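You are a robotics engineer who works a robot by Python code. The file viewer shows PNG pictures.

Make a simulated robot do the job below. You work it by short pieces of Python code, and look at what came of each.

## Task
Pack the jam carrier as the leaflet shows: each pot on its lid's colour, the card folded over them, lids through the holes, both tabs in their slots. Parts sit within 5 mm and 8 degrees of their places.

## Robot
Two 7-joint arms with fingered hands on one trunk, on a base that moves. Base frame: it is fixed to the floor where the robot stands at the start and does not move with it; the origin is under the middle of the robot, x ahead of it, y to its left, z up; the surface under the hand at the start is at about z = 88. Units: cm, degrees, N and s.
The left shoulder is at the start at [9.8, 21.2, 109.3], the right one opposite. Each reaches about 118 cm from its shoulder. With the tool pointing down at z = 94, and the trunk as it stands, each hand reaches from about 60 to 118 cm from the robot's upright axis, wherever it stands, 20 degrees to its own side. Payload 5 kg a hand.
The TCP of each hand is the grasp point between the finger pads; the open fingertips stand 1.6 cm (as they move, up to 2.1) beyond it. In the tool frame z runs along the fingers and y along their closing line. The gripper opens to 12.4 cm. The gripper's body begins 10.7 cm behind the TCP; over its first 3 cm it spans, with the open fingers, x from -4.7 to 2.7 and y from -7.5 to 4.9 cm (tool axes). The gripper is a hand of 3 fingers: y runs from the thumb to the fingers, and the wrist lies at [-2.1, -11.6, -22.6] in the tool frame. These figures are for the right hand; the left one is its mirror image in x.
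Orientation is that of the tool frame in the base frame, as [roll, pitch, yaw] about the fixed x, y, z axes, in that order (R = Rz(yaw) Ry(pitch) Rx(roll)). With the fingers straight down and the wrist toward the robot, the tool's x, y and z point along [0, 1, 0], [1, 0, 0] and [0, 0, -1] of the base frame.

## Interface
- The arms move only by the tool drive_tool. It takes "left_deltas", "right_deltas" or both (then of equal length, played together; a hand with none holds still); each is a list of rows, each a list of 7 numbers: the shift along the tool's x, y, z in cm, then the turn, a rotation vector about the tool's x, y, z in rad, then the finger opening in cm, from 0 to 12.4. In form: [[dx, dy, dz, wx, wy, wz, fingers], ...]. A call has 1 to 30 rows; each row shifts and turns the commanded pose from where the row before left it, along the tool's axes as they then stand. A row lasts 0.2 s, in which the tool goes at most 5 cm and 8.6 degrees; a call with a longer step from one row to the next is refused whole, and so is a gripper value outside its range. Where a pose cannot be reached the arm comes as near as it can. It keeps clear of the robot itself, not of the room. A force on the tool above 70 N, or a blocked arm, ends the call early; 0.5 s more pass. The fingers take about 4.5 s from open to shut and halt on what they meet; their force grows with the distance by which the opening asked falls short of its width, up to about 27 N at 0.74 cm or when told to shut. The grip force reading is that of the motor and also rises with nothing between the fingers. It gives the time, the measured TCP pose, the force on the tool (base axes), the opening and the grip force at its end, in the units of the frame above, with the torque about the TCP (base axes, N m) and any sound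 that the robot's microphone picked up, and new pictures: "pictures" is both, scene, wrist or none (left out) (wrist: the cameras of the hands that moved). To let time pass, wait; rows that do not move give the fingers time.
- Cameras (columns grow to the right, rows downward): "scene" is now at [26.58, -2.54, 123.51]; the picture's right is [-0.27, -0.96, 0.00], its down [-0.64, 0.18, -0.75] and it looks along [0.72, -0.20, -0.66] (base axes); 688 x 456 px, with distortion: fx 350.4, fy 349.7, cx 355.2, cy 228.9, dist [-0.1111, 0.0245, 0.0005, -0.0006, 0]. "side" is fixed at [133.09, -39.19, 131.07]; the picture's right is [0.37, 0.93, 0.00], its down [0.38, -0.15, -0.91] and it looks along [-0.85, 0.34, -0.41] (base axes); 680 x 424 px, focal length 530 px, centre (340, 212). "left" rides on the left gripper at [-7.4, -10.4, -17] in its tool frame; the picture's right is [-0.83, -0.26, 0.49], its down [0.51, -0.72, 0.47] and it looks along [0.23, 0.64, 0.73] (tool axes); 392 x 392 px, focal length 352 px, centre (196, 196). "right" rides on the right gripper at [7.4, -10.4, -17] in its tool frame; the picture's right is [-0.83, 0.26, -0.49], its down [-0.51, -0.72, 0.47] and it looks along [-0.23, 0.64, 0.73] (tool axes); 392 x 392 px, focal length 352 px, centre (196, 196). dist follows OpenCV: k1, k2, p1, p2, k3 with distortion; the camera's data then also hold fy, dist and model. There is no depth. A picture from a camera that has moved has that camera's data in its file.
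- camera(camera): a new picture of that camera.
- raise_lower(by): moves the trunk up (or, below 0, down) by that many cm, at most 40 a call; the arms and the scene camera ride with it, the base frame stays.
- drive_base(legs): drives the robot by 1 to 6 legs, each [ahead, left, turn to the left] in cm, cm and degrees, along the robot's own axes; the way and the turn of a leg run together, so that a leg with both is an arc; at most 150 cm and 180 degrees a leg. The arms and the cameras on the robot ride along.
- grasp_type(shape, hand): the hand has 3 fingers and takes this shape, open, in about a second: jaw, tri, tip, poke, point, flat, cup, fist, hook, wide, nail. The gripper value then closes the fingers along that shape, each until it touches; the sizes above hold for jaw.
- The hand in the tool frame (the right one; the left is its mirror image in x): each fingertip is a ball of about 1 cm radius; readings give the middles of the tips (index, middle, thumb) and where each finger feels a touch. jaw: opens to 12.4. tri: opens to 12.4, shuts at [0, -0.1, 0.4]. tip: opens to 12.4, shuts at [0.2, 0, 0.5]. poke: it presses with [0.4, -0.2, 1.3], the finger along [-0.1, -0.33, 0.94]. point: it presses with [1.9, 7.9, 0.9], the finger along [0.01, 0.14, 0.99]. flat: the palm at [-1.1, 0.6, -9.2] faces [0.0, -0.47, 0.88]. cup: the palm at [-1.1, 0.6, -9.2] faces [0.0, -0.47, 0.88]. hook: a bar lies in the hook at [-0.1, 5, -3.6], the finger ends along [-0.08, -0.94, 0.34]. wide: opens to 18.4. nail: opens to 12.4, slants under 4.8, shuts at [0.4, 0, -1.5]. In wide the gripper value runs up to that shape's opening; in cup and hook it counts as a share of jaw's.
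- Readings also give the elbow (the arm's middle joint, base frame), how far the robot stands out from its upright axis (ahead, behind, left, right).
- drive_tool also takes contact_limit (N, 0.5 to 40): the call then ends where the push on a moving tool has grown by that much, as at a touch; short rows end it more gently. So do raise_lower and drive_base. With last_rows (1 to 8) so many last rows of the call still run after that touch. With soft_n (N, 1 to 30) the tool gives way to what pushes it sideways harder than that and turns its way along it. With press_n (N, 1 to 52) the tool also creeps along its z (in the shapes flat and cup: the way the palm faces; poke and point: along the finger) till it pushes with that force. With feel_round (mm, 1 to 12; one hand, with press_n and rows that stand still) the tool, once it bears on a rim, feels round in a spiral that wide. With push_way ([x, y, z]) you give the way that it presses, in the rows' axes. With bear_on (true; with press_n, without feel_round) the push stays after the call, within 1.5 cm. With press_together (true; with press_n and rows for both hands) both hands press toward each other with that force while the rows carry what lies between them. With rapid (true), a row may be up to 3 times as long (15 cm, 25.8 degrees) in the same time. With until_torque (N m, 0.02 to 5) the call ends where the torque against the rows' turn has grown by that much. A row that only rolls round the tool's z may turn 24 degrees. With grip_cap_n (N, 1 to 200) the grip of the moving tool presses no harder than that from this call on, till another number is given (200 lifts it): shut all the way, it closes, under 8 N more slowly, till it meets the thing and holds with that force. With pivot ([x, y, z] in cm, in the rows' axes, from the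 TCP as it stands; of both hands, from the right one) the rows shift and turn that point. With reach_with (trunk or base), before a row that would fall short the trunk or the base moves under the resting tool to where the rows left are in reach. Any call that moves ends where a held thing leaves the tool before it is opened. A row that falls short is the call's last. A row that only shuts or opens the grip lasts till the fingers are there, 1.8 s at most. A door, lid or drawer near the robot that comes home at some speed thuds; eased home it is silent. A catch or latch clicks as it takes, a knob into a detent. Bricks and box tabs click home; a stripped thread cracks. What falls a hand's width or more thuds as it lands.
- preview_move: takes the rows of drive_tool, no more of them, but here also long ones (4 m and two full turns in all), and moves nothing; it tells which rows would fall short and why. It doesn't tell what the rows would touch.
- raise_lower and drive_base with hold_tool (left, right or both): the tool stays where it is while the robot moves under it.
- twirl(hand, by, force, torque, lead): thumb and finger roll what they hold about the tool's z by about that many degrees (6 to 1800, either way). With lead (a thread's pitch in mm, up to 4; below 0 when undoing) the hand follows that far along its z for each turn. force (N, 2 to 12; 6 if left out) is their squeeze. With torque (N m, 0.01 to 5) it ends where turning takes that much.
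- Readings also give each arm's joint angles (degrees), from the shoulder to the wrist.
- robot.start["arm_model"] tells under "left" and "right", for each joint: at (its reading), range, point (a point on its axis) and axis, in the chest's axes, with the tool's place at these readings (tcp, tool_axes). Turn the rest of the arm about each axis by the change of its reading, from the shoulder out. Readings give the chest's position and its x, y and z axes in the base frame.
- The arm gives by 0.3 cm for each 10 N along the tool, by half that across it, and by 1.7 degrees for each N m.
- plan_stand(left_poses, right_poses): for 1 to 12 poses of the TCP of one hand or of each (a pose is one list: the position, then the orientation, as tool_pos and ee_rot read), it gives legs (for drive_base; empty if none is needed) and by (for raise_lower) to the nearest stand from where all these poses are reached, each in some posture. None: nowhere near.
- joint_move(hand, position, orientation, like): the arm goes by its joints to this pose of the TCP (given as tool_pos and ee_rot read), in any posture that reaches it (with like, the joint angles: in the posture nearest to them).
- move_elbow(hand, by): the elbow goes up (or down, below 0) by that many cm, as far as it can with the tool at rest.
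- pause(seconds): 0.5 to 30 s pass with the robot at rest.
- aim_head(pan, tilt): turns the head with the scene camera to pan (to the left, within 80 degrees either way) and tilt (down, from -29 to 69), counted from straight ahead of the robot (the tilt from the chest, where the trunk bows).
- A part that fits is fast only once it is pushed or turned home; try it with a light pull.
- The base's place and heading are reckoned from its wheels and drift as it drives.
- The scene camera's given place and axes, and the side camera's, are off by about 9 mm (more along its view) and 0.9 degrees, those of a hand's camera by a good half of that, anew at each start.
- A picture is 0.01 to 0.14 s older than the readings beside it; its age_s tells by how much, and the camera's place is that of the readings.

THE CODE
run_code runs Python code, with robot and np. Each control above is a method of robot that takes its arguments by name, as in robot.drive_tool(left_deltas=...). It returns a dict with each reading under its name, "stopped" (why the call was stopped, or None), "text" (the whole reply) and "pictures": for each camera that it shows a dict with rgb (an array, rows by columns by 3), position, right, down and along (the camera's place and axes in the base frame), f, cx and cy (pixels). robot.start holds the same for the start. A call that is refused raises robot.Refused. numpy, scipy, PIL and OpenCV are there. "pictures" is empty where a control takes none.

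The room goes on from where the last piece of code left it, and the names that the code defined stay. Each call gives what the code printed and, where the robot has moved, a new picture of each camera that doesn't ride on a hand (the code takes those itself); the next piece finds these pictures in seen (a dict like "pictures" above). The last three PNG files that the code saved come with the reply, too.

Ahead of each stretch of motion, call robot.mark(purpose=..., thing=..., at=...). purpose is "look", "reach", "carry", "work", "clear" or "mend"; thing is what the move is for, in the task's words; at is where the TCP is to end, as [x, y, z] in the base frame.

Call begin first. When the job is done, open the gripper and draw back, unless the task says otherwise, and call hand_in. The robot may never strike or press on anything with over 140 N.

Request:
begin()

```text
The code runs in /workdir/runs/start0.
clock: 0.0
left_tool_pos: [65.1, 18.94, 119.89]
left_ee_rot: [-179.9, 0.0, 89.9]
left_force: [-0.1, 0.1, 0.0]
left_torque: [-0.02, 0.02, 0.01]
left_width: 12.36
left_grasp_force: 0.1
left_shape: jaw
left_fingertips: [[-0.94, 7.13, 0.42], [1.59, 7.12, 0.45], [-0.04, -7.21, 0.25]]
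left_joint angles: [128.7, 45.4, -46.4, 115.9, 75.3, -115.2, 58.2]
left_elbow: [45.28, 53.64, 113.71]
right_tool_pos: [59.37, -35.84, 113.14]
right_ee_rot: [-179.9, -0.1, 89.9]
right_force: [-0.2, -0.5, -0.7]
right_torque: [-0.01, -0.03, 0.03]
right_width: 12.38
right_grasp_force: 0.1
right_shape: jaw
right_fingertips: [[0.93, 7.12, 0.5], [-1.67, 7.17, 0.46], [0.03, -7.13, 0.2]]
right_joint angles: [103.6, 65.5, -22.3, 124.6, -102.0, 110.3, -136.5]
right_elbow: [30.5, -64.03, 104.33]
trunk travel left (down, up): [-28.2, 28.1]
robot x, y, heading: [0.02, 0.09, 0.3]
stands out: [74.7, 29.6, 62.9, 73.7]
chest position: [8.09, -0.02, 110.45]
chest axes: [[0.8109, 0.0, -0.5852], [0.0, 1.0, 0.0], [0.5852, 0.0, 0.8109]]
head pan, tilt: [-15.8, 41.6]
at 0 s; pictures: scene, side
```

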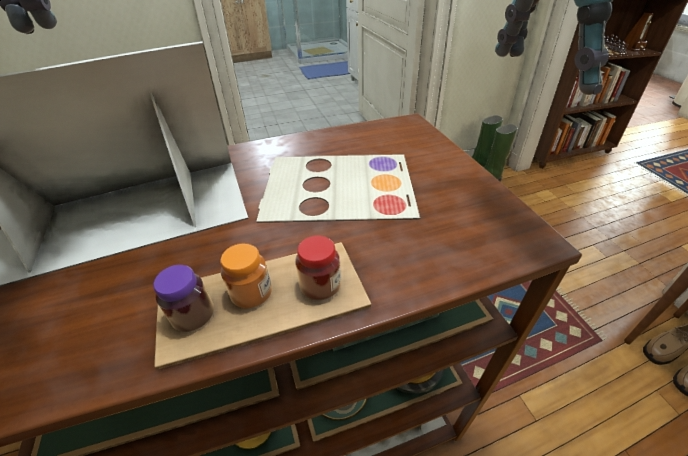

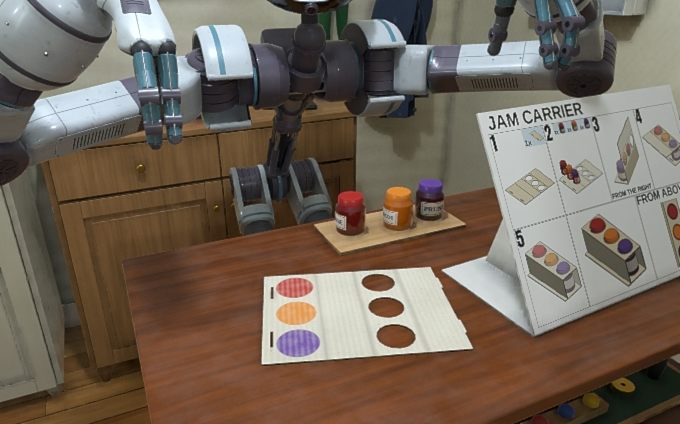

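```python
from PIL import Image
import cv2
print(robot.start.keys())
P=robot.start['pictures']
for k,v in P.items():
    print(k,{a:b for a,b in v.items() if a!='rgb'})
def save(pic,name,box=None,s=2):
    im=Image.fromarray(pic['rgb'] if isinstance(pic,dict) else pic)
    if box: im=im.crop(box)
    im=im.resize((int(im.width*s),int(im.height*s)),Image.LANCZOS); im.save(name)
save(P['side'],'a.png',(460,70,680,350),4)
save(P['side'],'b.png',(240,160,500,380),4)
save(P['scene'],'c.png',(130,130,450,380),3.5)
print(robot.start['arm_model'])
```

```text
dict_keys(['stopped', 'text', 'clock', 'left_tool_pos', 'left_ee_rot', 'left_force', 'left_torque', 'left_width', 'left_grasp_force', 'left_shape', 'left_fingertips', 'left_joint angles', 'left_elbow', 'right_tool_pos', 'right_ee_rot', 'right_force', 'right_torque', 'right_width', 'right_grasp_force', 'right_shape', 'right_fingertips', 'right_joint angles', 'right_elbow', 'trunk travel left (down, up)', 'robot x, y, heading', 'stands out', 'chest position', 'chest axes', 'head pan, tilt', 'pictures', 'arm_model'])
scene {'position': array([ 26.58,  -2.54, 123.51]), 'right': array([-0.2719, -0.9623,  0.    ]), 'down': array([-0.639 ,  0.1805, -0.7478]), 'along': array([ 0.7196, -0.2033, -0.664 ]), 'f': 350.4, 'cx': 355.2, 'cy': 228.9, 'fy': 349.7, 'dist': array([-0.1111,  0.0245,  0.0005, -0.0006,  0.    ]), 'model': 'radial', 'age_s': 0.034}
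right {'position': array([ 49.1 , -28.51, 130.13]), 'right': array([ 0.2613, -0.8304,  0.492 ]), 'down': array([-0.7207, -0.5069, -0.4729]), 'along': array([ 0.6421, -0.2311, -0.731 ]), 'f': 351.6, 'cx': 196.0, 'cy': 196.0, 'age_s': 0.037}
left {'position': array([ 54.92,  11.55, 137.07]), 'right': array([-0.262 , -0.8298, -0.4927]), 'down': array([-0.7211,  0.5076, -0.4716]), 'along': array([ 0.6414,  0.2317, -0.7313]), 'f': 351.6, 'cx': 196.0, 'cy': 196.0, 'age_s': 0.016}
side {'position': array([133.09, -39.19, 131.07]), 'right': array([0.3733, 0.9277, 0.    ]), 'down': array([ 0.3766, -0.1515, -0.9139]), 'along': array([-0.8478,  0.3412, -0.4059]), 'f': 530.2, 'cx': 340.0, 'cy': 212.0, 'age_s': 0.079}
{'left': {'at': [128.75, 45.45, -46.43, 115.94, 75.26, -115.17, 58.15], 'range': [[-66.0, 170.0], [-23.0, 147.0], [-147.0, 147.0], [2.0, 144.0], [-164.0, 164.0], [-115.0, 115.0], [-172.0, 172.0]], 'point': [[2.0, 12.79, 0.0], [2.0, 21.17, 0.0], [9.85, 31.4, 6.3], [28.07, 53.44, 24.1], [26.05, 44.08, 35.09], [18.08, 20.99, 52.57], [23.34, 20.99, 50.94]], 'axis': [[0.0, -1.0, 0.0], [-0.6259, 0.0, 0.7799], [-0.5472, -0.7126, -0.4391], [0.8365, -0.4835, -0.2577], [0.2652, 0.7688, -0.5819], [-0.2509, -0.5277, -0.8115], [-0.9554, -0.0001, 0.2954]], 'slides': [False, False, False, False, False, False, False], 'tcp': [40.67, 18.86, 41.06], 'tool_axes': [[-0.0001, 1.0, 0.0], [0.8109, 0.0001, 0.5852], [0.5852, 0.0, -0.8109]]}, 'right': {'at': [103.56, 65.47, -22.32, 124.56, -101.96, 110.32, -136.48], 'range': [[-66.0, 170.0], [-23.0, 147.0], [-147.0, 147.0], [2.0, 144.0], [-164.0, 164.0], [-115.0, 115.0], [-172.0, 172.0]], 'point': [[2.0, -12.8, 0.0], [2.0, -21.17, 0.0], [7.79, -34.23, 1.4], [21.73, -64.13, 8.18], [21.32, -57.37, 21.09], [17.38, -37.98, 43.67], [22.64, -37.98, 42.05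]], 'axis': [[0.0, -1.0, 0.0], [0.2345, 0.0, -0.9721], [0.4036, -0.9098, 0.0973], [-0.9072, -0.3841, 0.1718], [-0.131, 0.6459, 0.7521], [-0.2032, 0.725, -0.6581], [0.9554, -0.0002, -0.2952]], 'slides': [False, False, False, False, False, False, False], 'tcp': [39.97, -35.85, 32.17], 'tool_axes': [[0.0001, 1.0, -0.0002], [0.8108, 0.0, 0.5854], [0.5854, -0.0002, -0.8108]]}}
at 0 s; pictures: a.png, b.png, c.png
```

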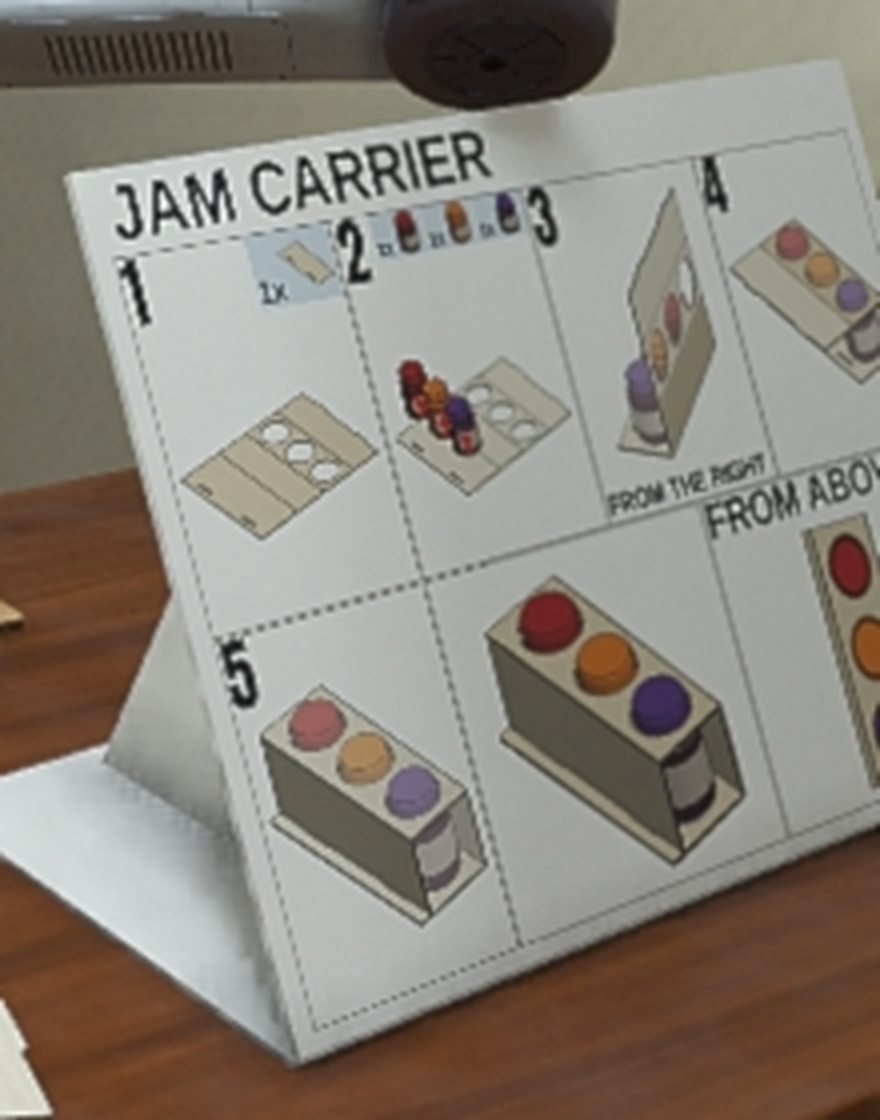

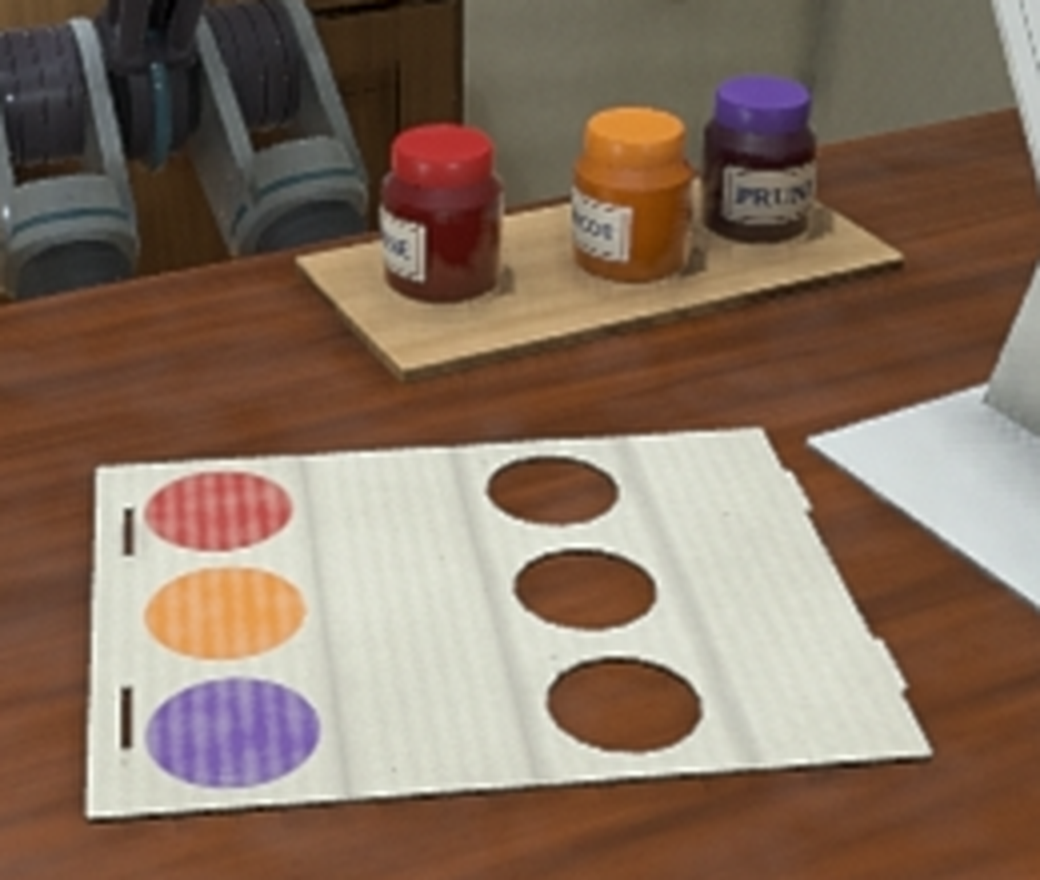

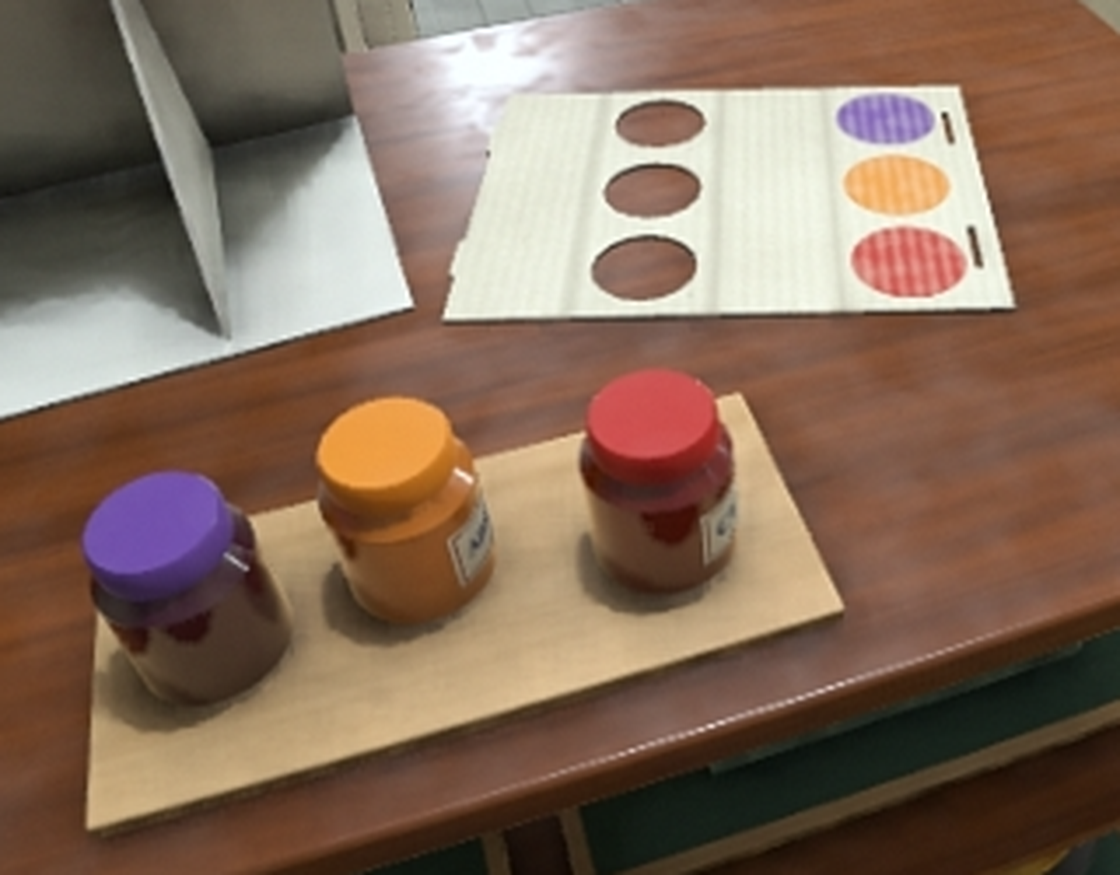

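```python
def avg(cam,n=6):
    ps=[]
    for i in range(n):
        r=robot.camera(camera=cam)
        p=r['pictures'][cam]
        ps.append(p['rgb'].astype(float))
    p=dict(p); p['rgb']=np.clip(np.mean(ps,0),0,255).round().astype(np.uint8)
    p['clock']=r.get('clock')
    return p
S0={c:avg(c) for c in ['scene','side','left','right']}
print(S0['right']['clock'])
save(S0['side'],'a.png',(490,100,680,220),7)
save(S0['side'],'b.png',(505,190,680,320),7)
save(np.hstack([S0['left']['rgb'],S0['right']['rgb']]),'c.png',None,2)
```

```text
None
at 0 s; pictures: a.png, b.png, c.png
```

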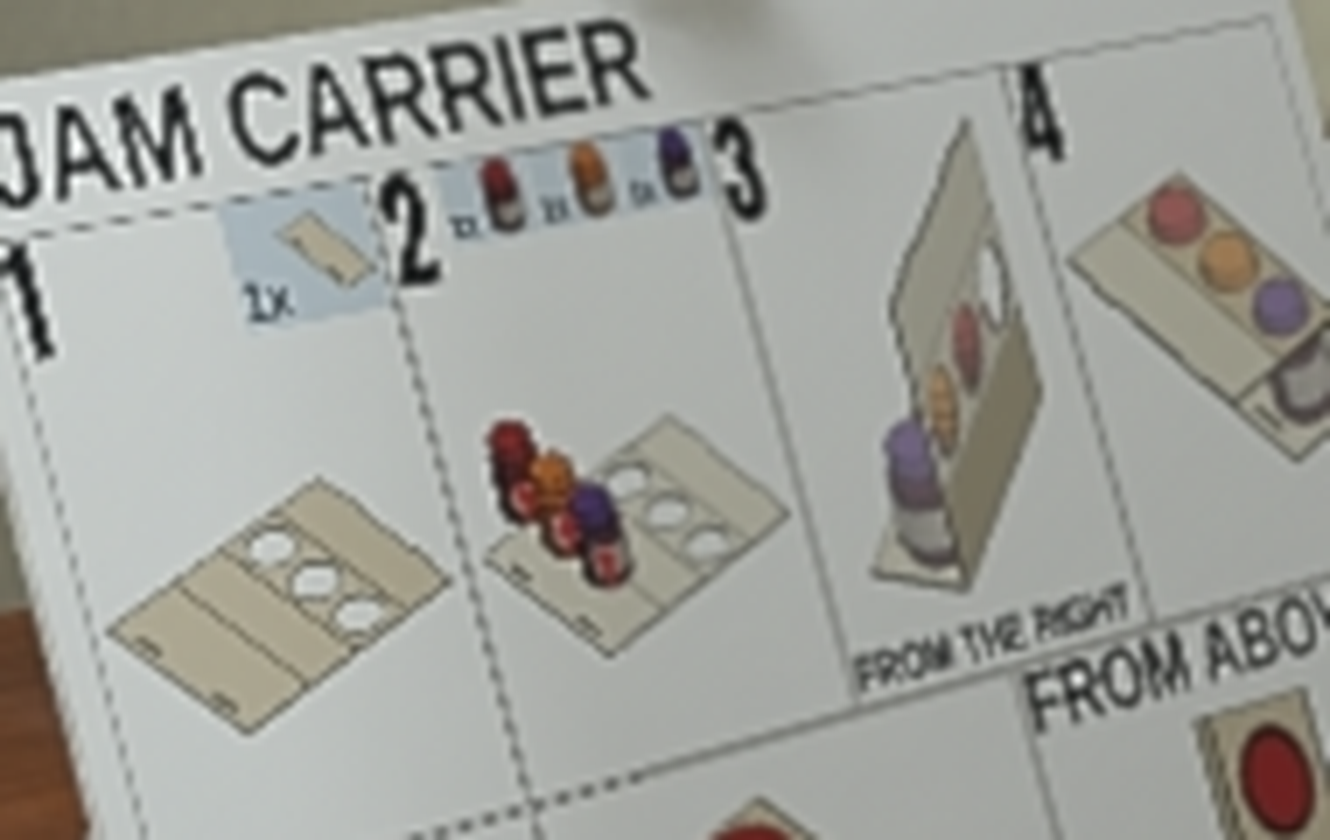

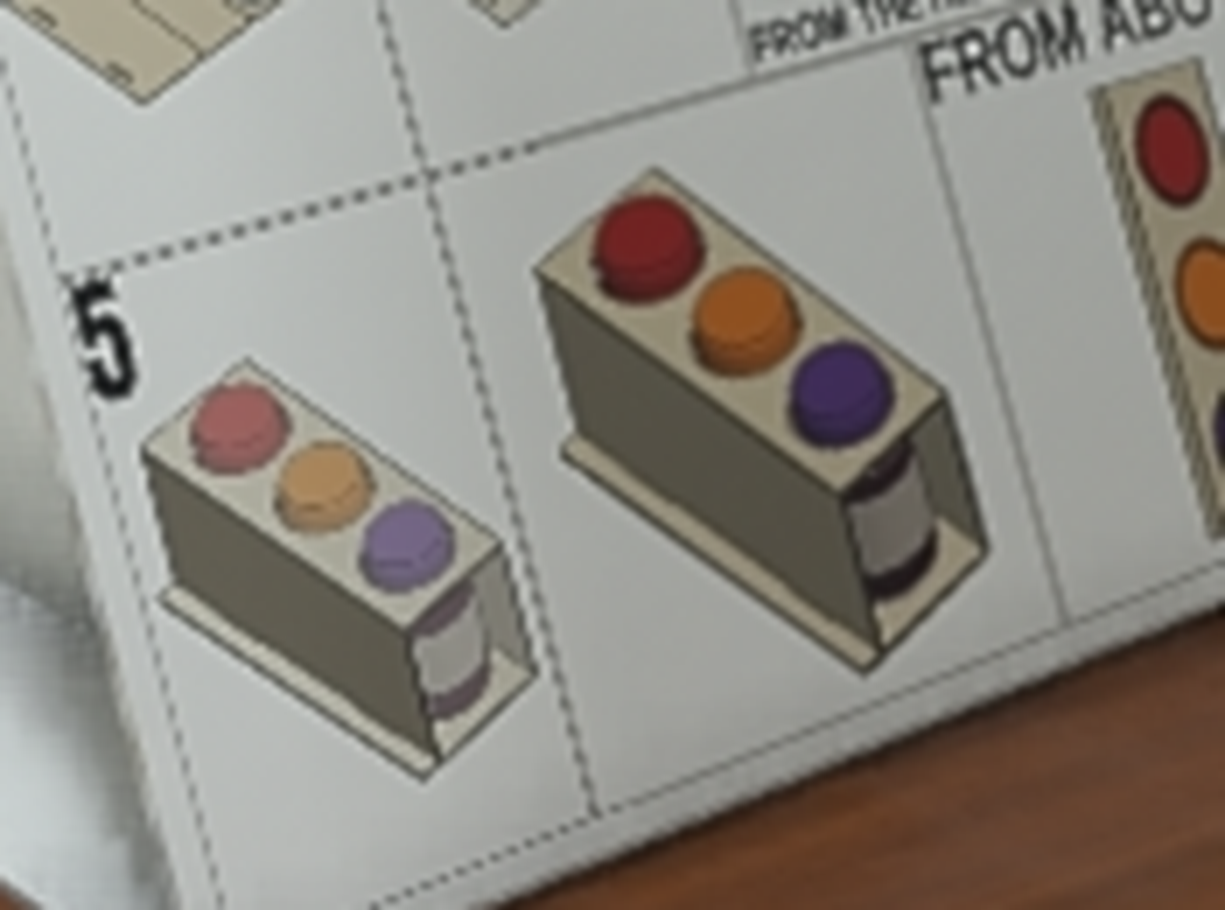

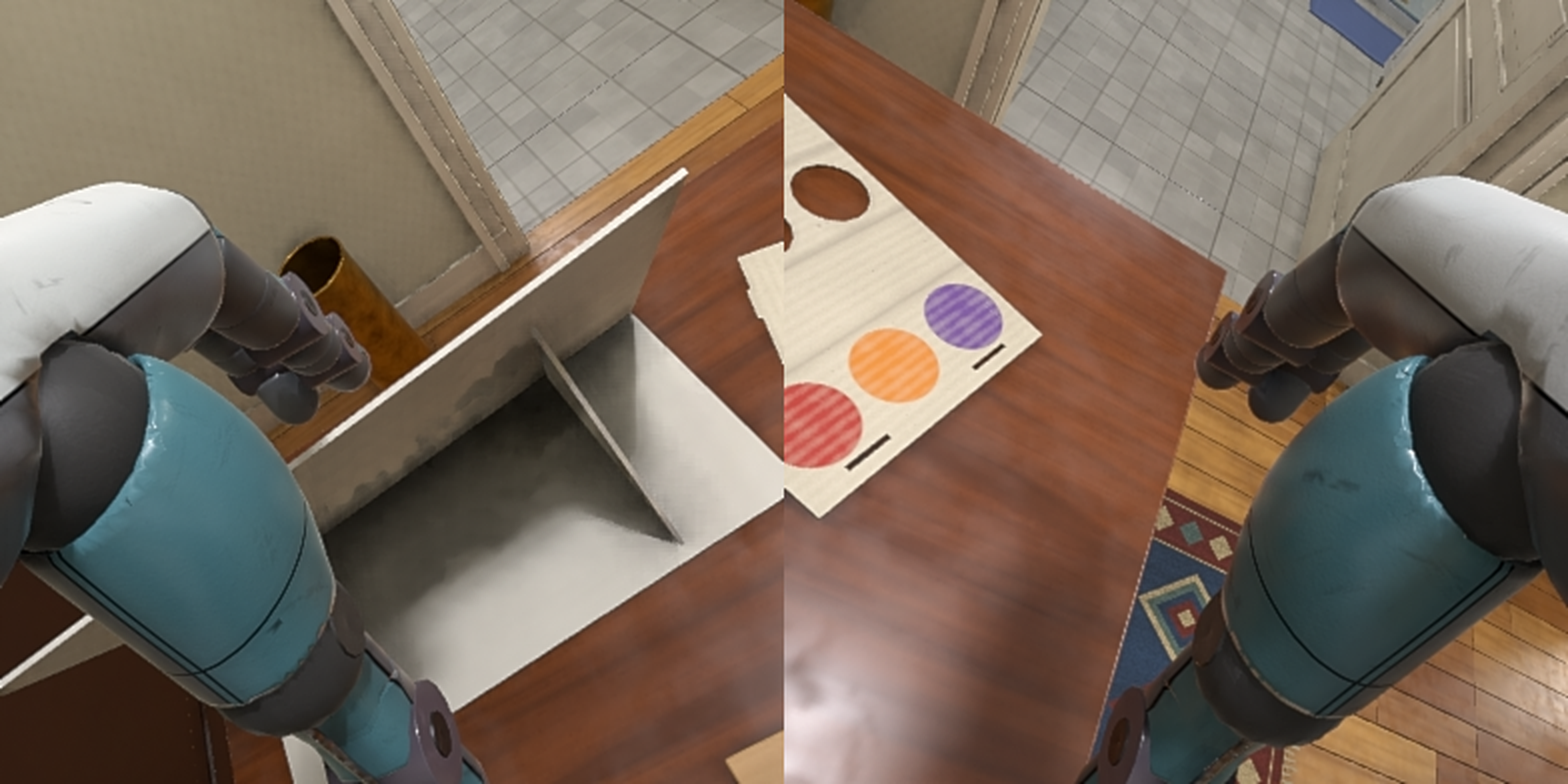

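```python
from scipy.spatial.transform import Rotation as Rot
from scipy.optimize import least_squares
from PIL import ImageDraw
np.set_printoptions(precision=2,suppress=True,linewidth=160)
def Kd(p):
    K=np.array([[p['f'],0,p['cx']],[0,p.get('fy',p['f']),p['cy']],[0,0,1.]])
    return K,np.array(p.get('dist',np.zeros(5)),float)
def Rc(p): 
    R=np.array([p['right'],p['down'],p['along']]).T
    u,s,vt=np.linalg.svd(R); return u@vt
def ray(p,uv):
    K,d=Kd(p)
    n=cv2.undistortPointsIter(np.array(uv,float).reshape(-1,1,2),K,d,None,None,(3,50,1e-9)).reshape(-1,2)
    v=np.c_[n,np.ones(len(n))]@Rc(p).T
    return v/np.linalg.norm(v,axis=1)[:,None]
def onz(p,uv,z):
    v=ray(p,uv); o=np.array(p['position']); t=(z-o[2])/v[:,2]
    return o+v*t[:,None]
def proj(p,X):
    K,d=Kd(p); X=np.array(X,float).reshape(-1,3)
    Xc=(X-p['position'])@Rc(p)
    return cv2.projectPoints(Xc,np.zeros(3),np.zeros(3),K,d)[0].reshape(-1,2)
def tri(obs):
    A=np.zeros((3,3));b=np.zeros(3)
    for p,uv in obs:
        v=ray(p,[uv])[0];M=np.eye(3)-np.outer(v,v);A+=M;b+=M@p['position']
    X=np.linalg.solve(A,b)
    return X,[np.linalg.norm(np.cross(X-p['position'],ray(p,[uv])[0])) for p,uv in obs]
def grid(pic,name,box,s,step=10,pts=None,lines=None):
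    # continuous pixel coords: pixel i spans i..i+1
    im=Image.fromarray(pic['rgb']).crop(box); im=im.resize((int(im.width*s),int(im.height*s)),Image.BICUBIC)
    d=ImageDraw.Draw(im)
    if step:
      for x in range((box[0]//step+1)*step,box[2],step):
        d.line([((x-box[0])*s,0),((x-box[0])*s,8)],fill=(0,255,255)); d.text(((x-box[0])*s+2,8),str(x),fill=(0,255,255))
      for y in range((box[1]//step+1)*step,box[3],step):
        d.line([(0,(y-box[1])*s),(8,(y-box[1])*s)],fill=(0,255,255)); d.text((10,(y-box[1])*s-4),str(y),fill=(0,255,255))
    if pts is not None:
        for u,v in pts:
            x,y=(u-box[0])*s,(v-box[1])*s; d.ellipse([x-1.5,y-1.5,x+1.5,y+1.5],fill=(0,255,0))
    if lines is not None:
        for L in lines:
            d.line([((u-box[0])*s,(v-box[1])*s) for u,v in L],fill=(0,255,0))
    if name: im.save(name)
    return im
grid(S0['scene'],'a.png',(245,140,435,235),8)
grid(S0['side'],'b.png',(250,255,480,375),6.5)
grid(S0['right'],'c.png',(0,40,140,270),6);
```

```text
at 0 s; pictures: a.png, b.png, c.png
```

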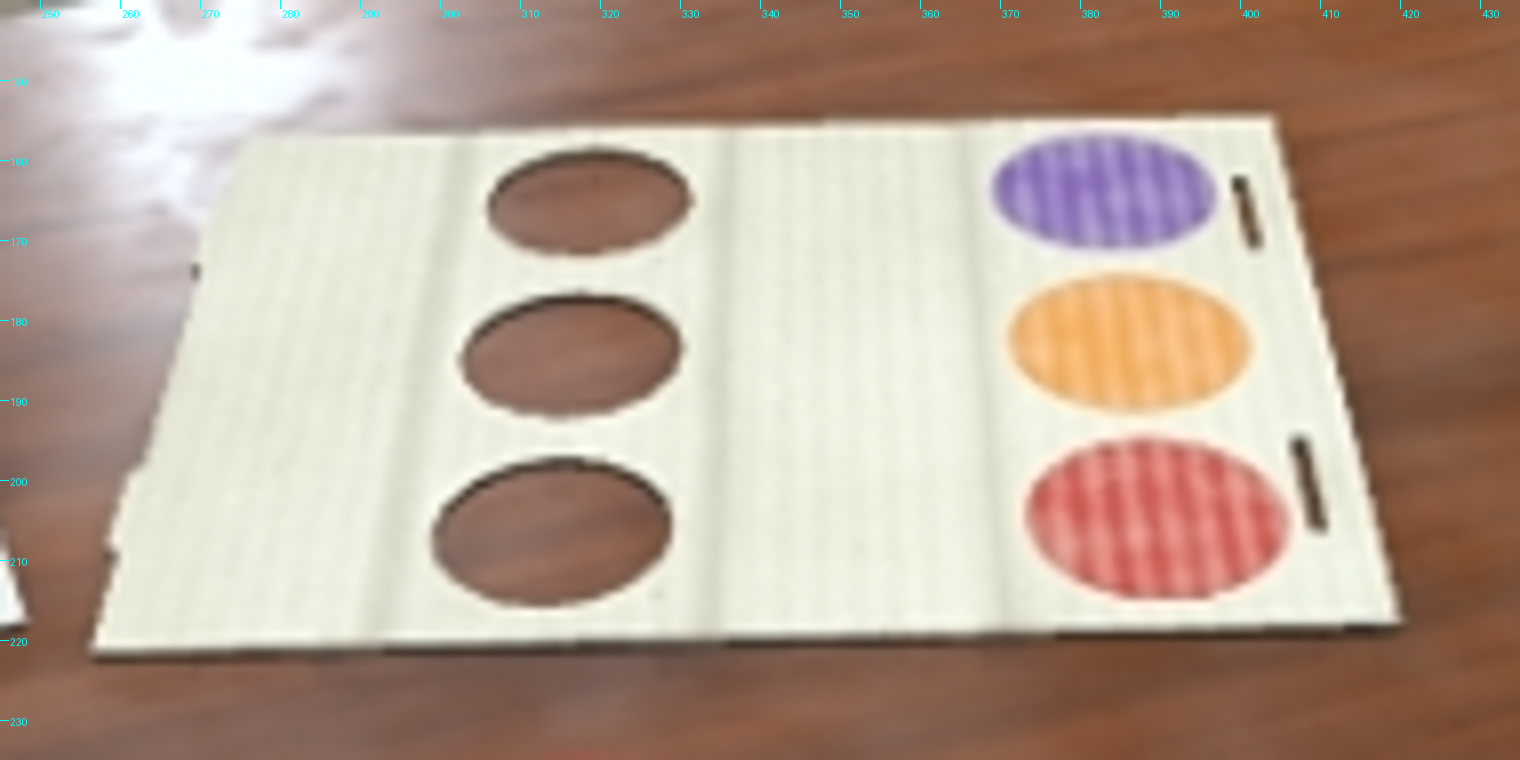

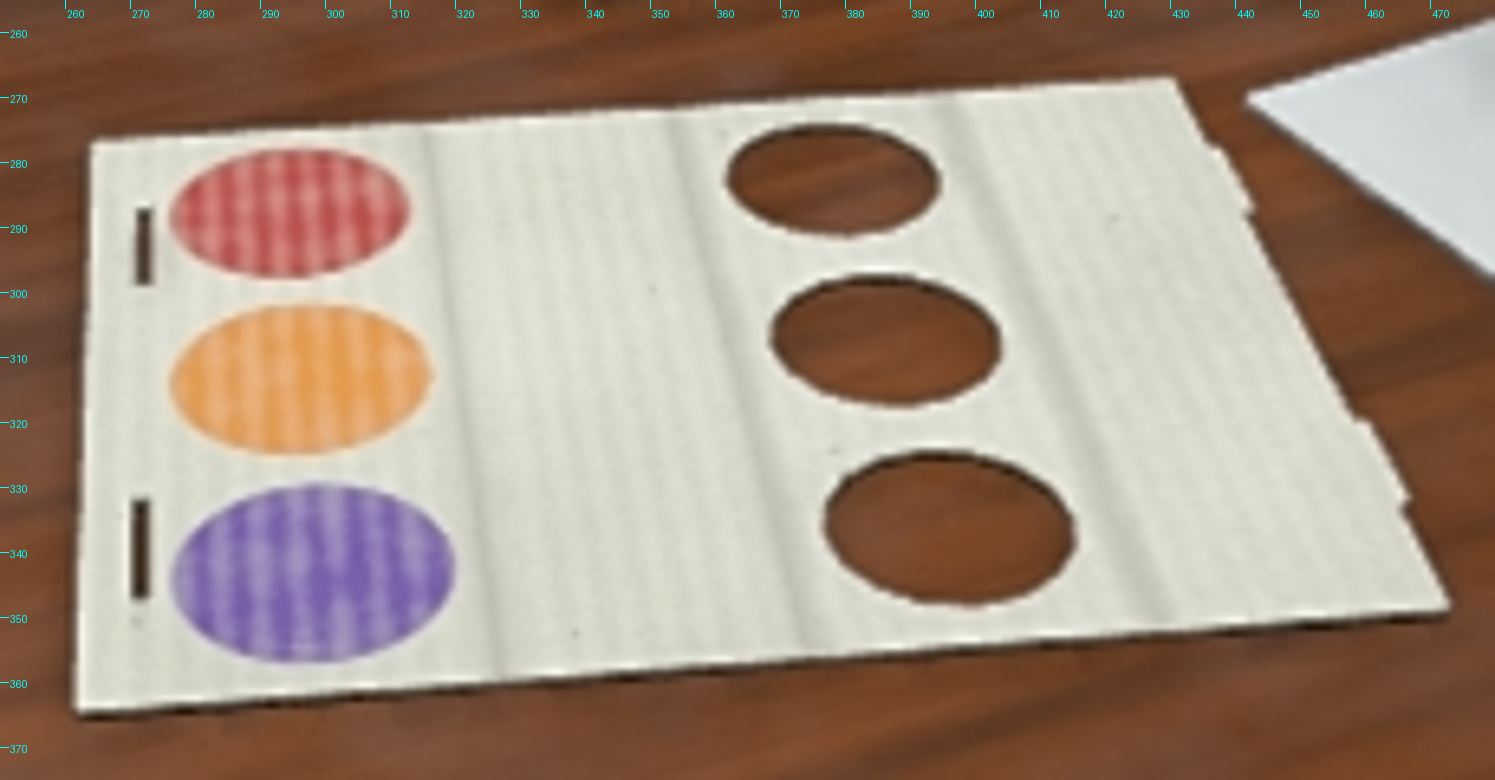

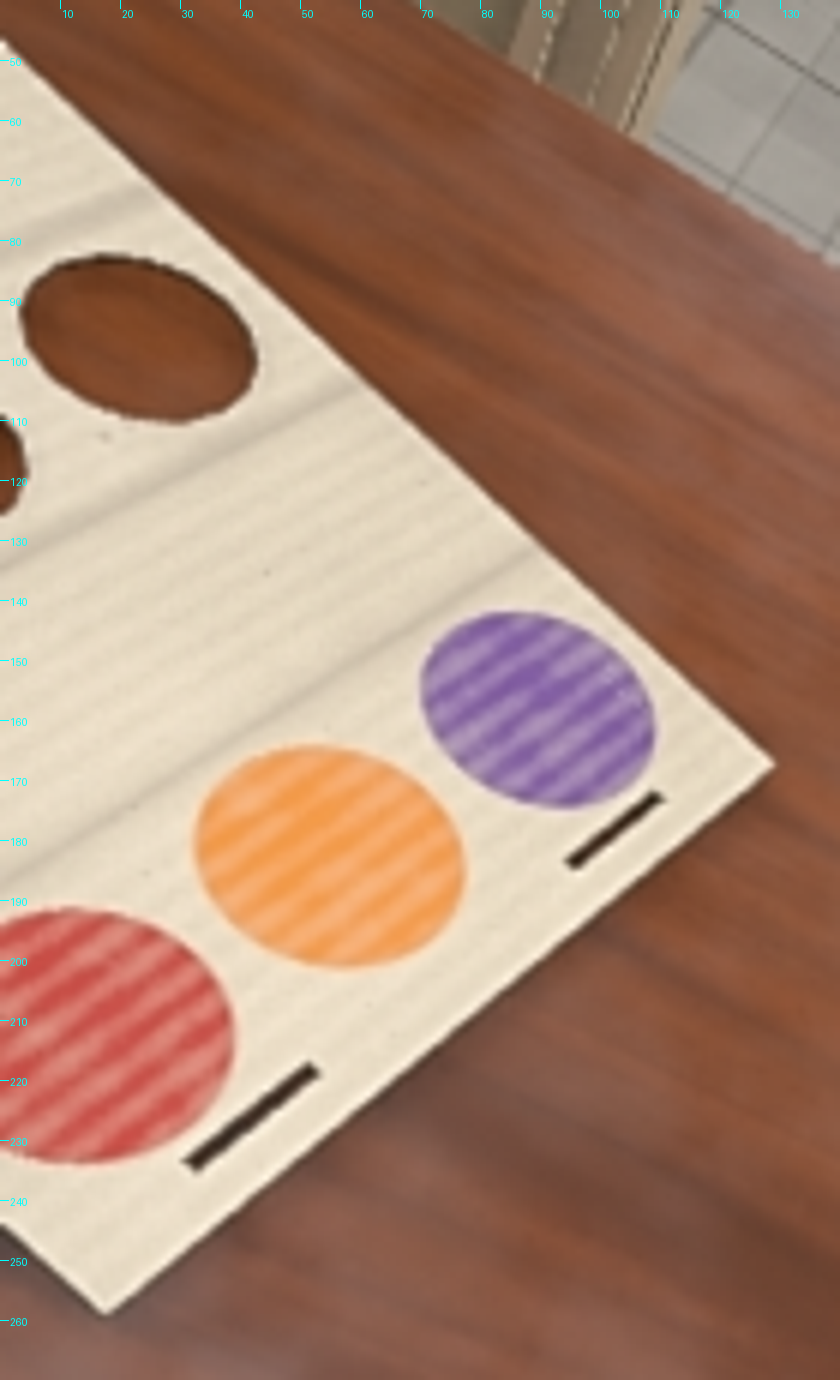

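```python
grid(S0['scene'],'a.png',(140,220,380,375),6)
grid(S0['side'],'b.png',(305,170,475,260),8)
grid(S0['left'],'c.png',(220,60,392,392),4);
```

```text
at 0 s; pictures: a.png, b.png, c.png
```

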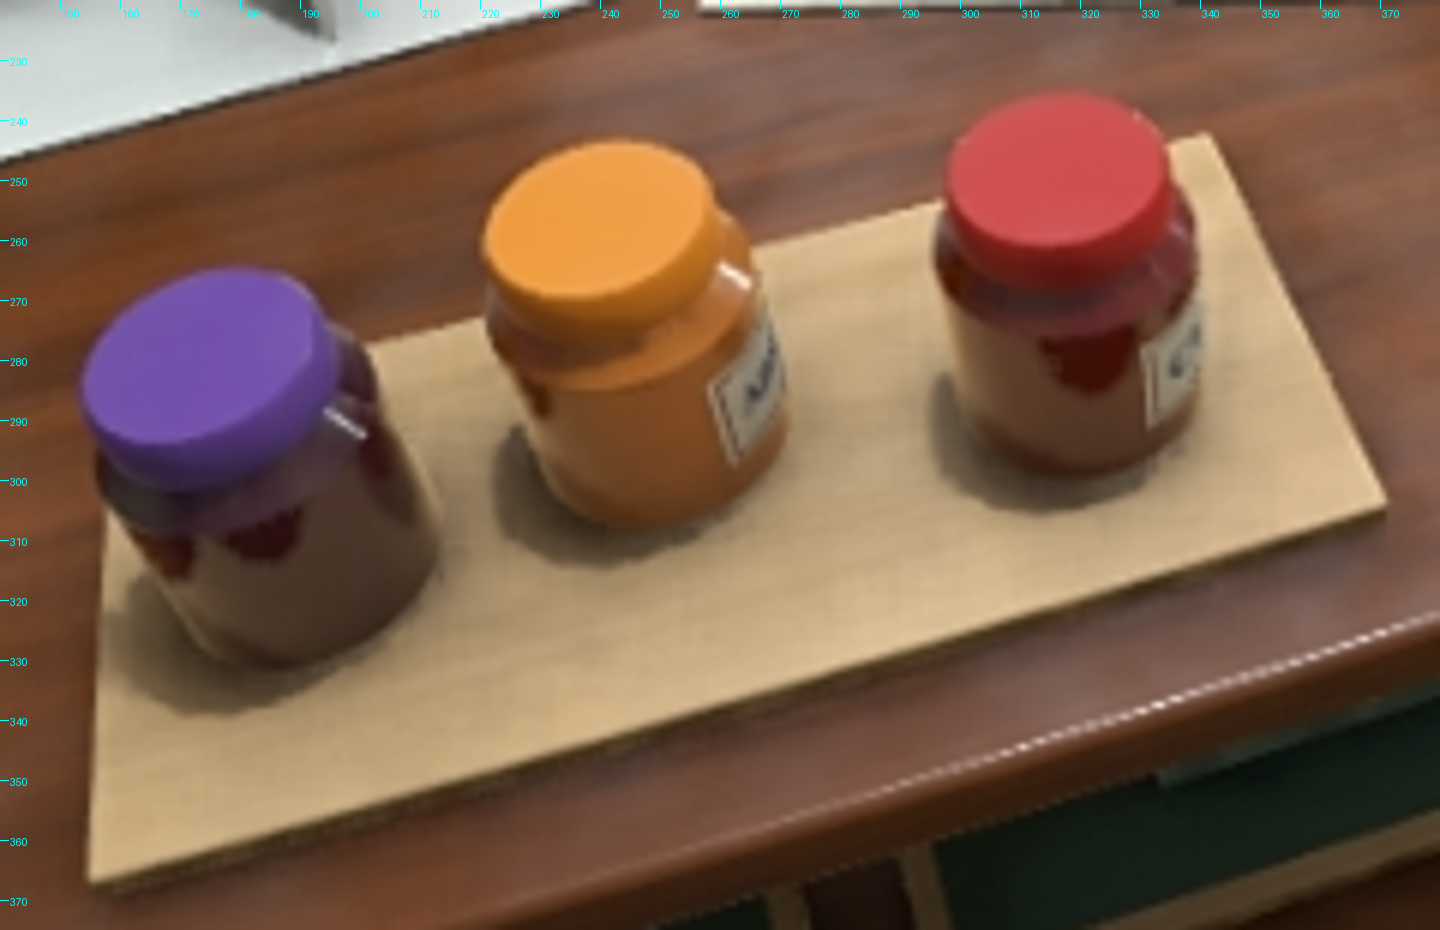

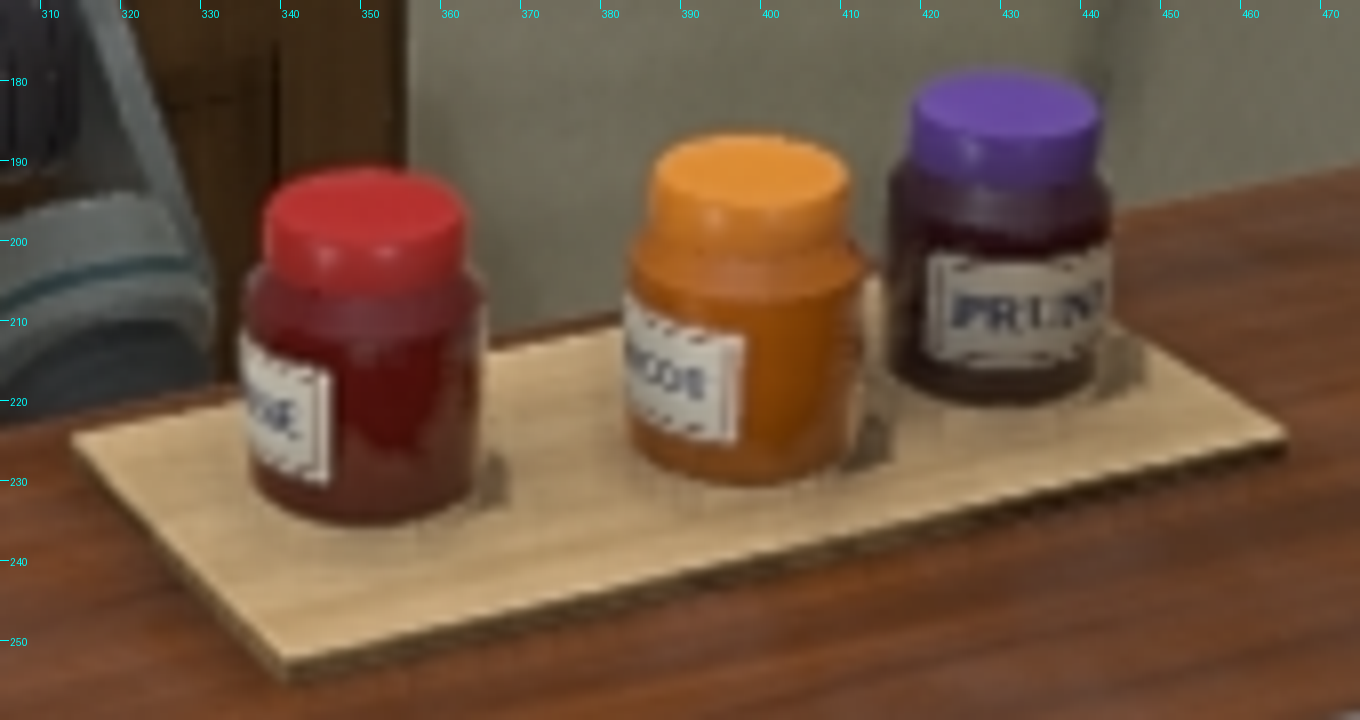

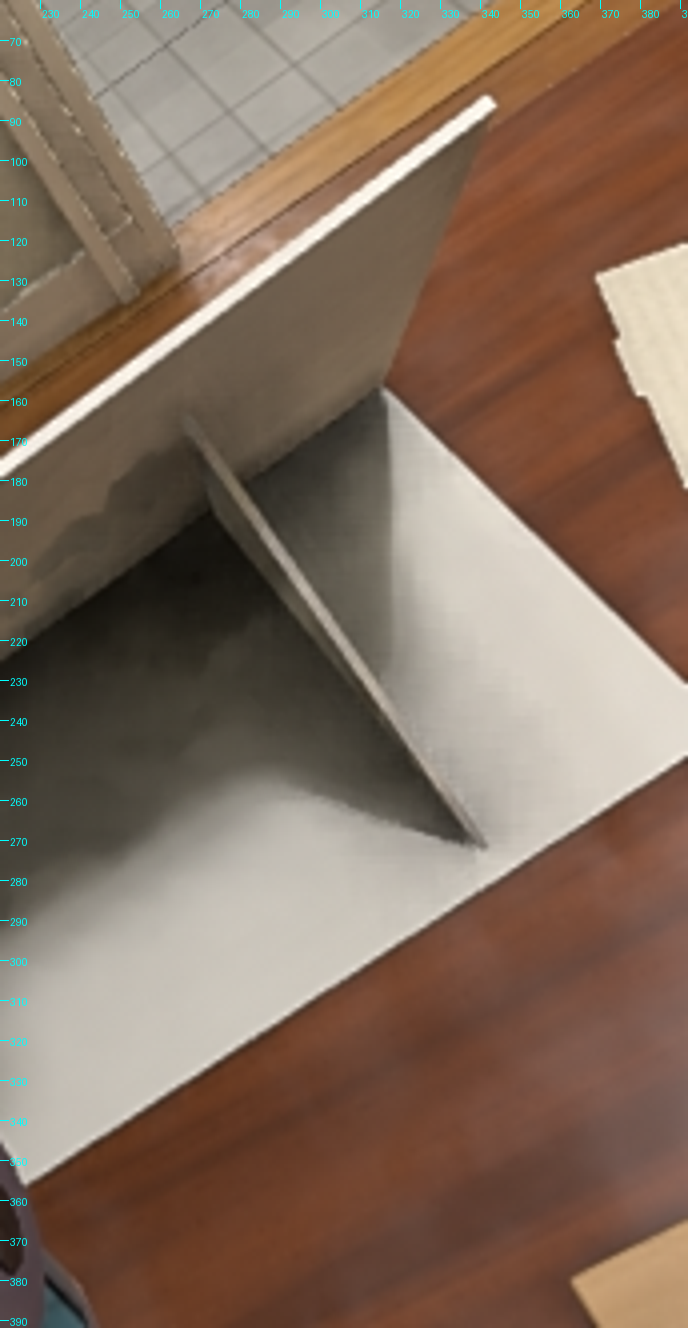

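```python
st=robot.start
def Rm(e): return Rot.from_euler('xyz',e,degrees=True).as_matrix()
def tips(r,h): return np.array(r[h+'_tool_pos'])+np.array(r[h+'_fingertips'])@Rm(r[h+'_ee_rot']).T
TT=np.vstack([tips(st,'right'),tips(st,'left')])
for c in S0: print(c,proj(S0[c],TT))
def hcat(ims,name):
    W=sum(i.width for i in ims);H=max(i.height for i in ims)
    o=Image.new('RGB',(W,H));x=0
    for i in ims:o.paste(i,(x,0));x+=i.width
    o.save(name)
hcat([grid(S0['side'],None,(120,90,200,160),8,pts=proj(S0['side'],TT)),grid(S0['side'],None,(470,20,590,125),8,pts=proj(S0['side'],TT))],'a.png')
hcat([grid(S0['scene'],None,(0,0,70,60),8,pts=proj(S0['scene'],TT)),grid(S0['scene'],None,(485,10,615,110),8,pts=proj(S0['scene'],TT))],'b.png')
hcat([grid(S0['left'],None,(110,130,200,220),8,pts=proj(S0['left'],TT)),grid(S0['right'],None,(195,130,285,220),8,pts=proj(S0['right'],TT))],'c.png')
```

```text
scene [[513.61  48.2 ]
 [529.89  47.39]
 [606.69  83.49]
 [ 36.24   7.41]
 [  8.82  10.15]
 [-76.77  33.65]]
side [[170.55 140.07]
 [148.38 142.13]
 [153.98 112.9 ]
 [552.03  65.36]
 [565.81  64.57]
 [495.23  51.6 ]]
left [[1347.35 -297.89]
 [1450.6  -353.7 ]
 [3882.31 -566.39]
 [ 179.45  183.49]
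 [ 151.75  201.34]
 [ 232.42  406.97]]
right [[  213.38   182.07]
 [  242.52   199.51]
 [  161.83   402.64]
 [ -920.77  -843.12]
 [-1042.17  -934.2 ]
 [-6137.51 -3615.4 ]]
at 0 s; pictures: a.png, b.png, c.png
```

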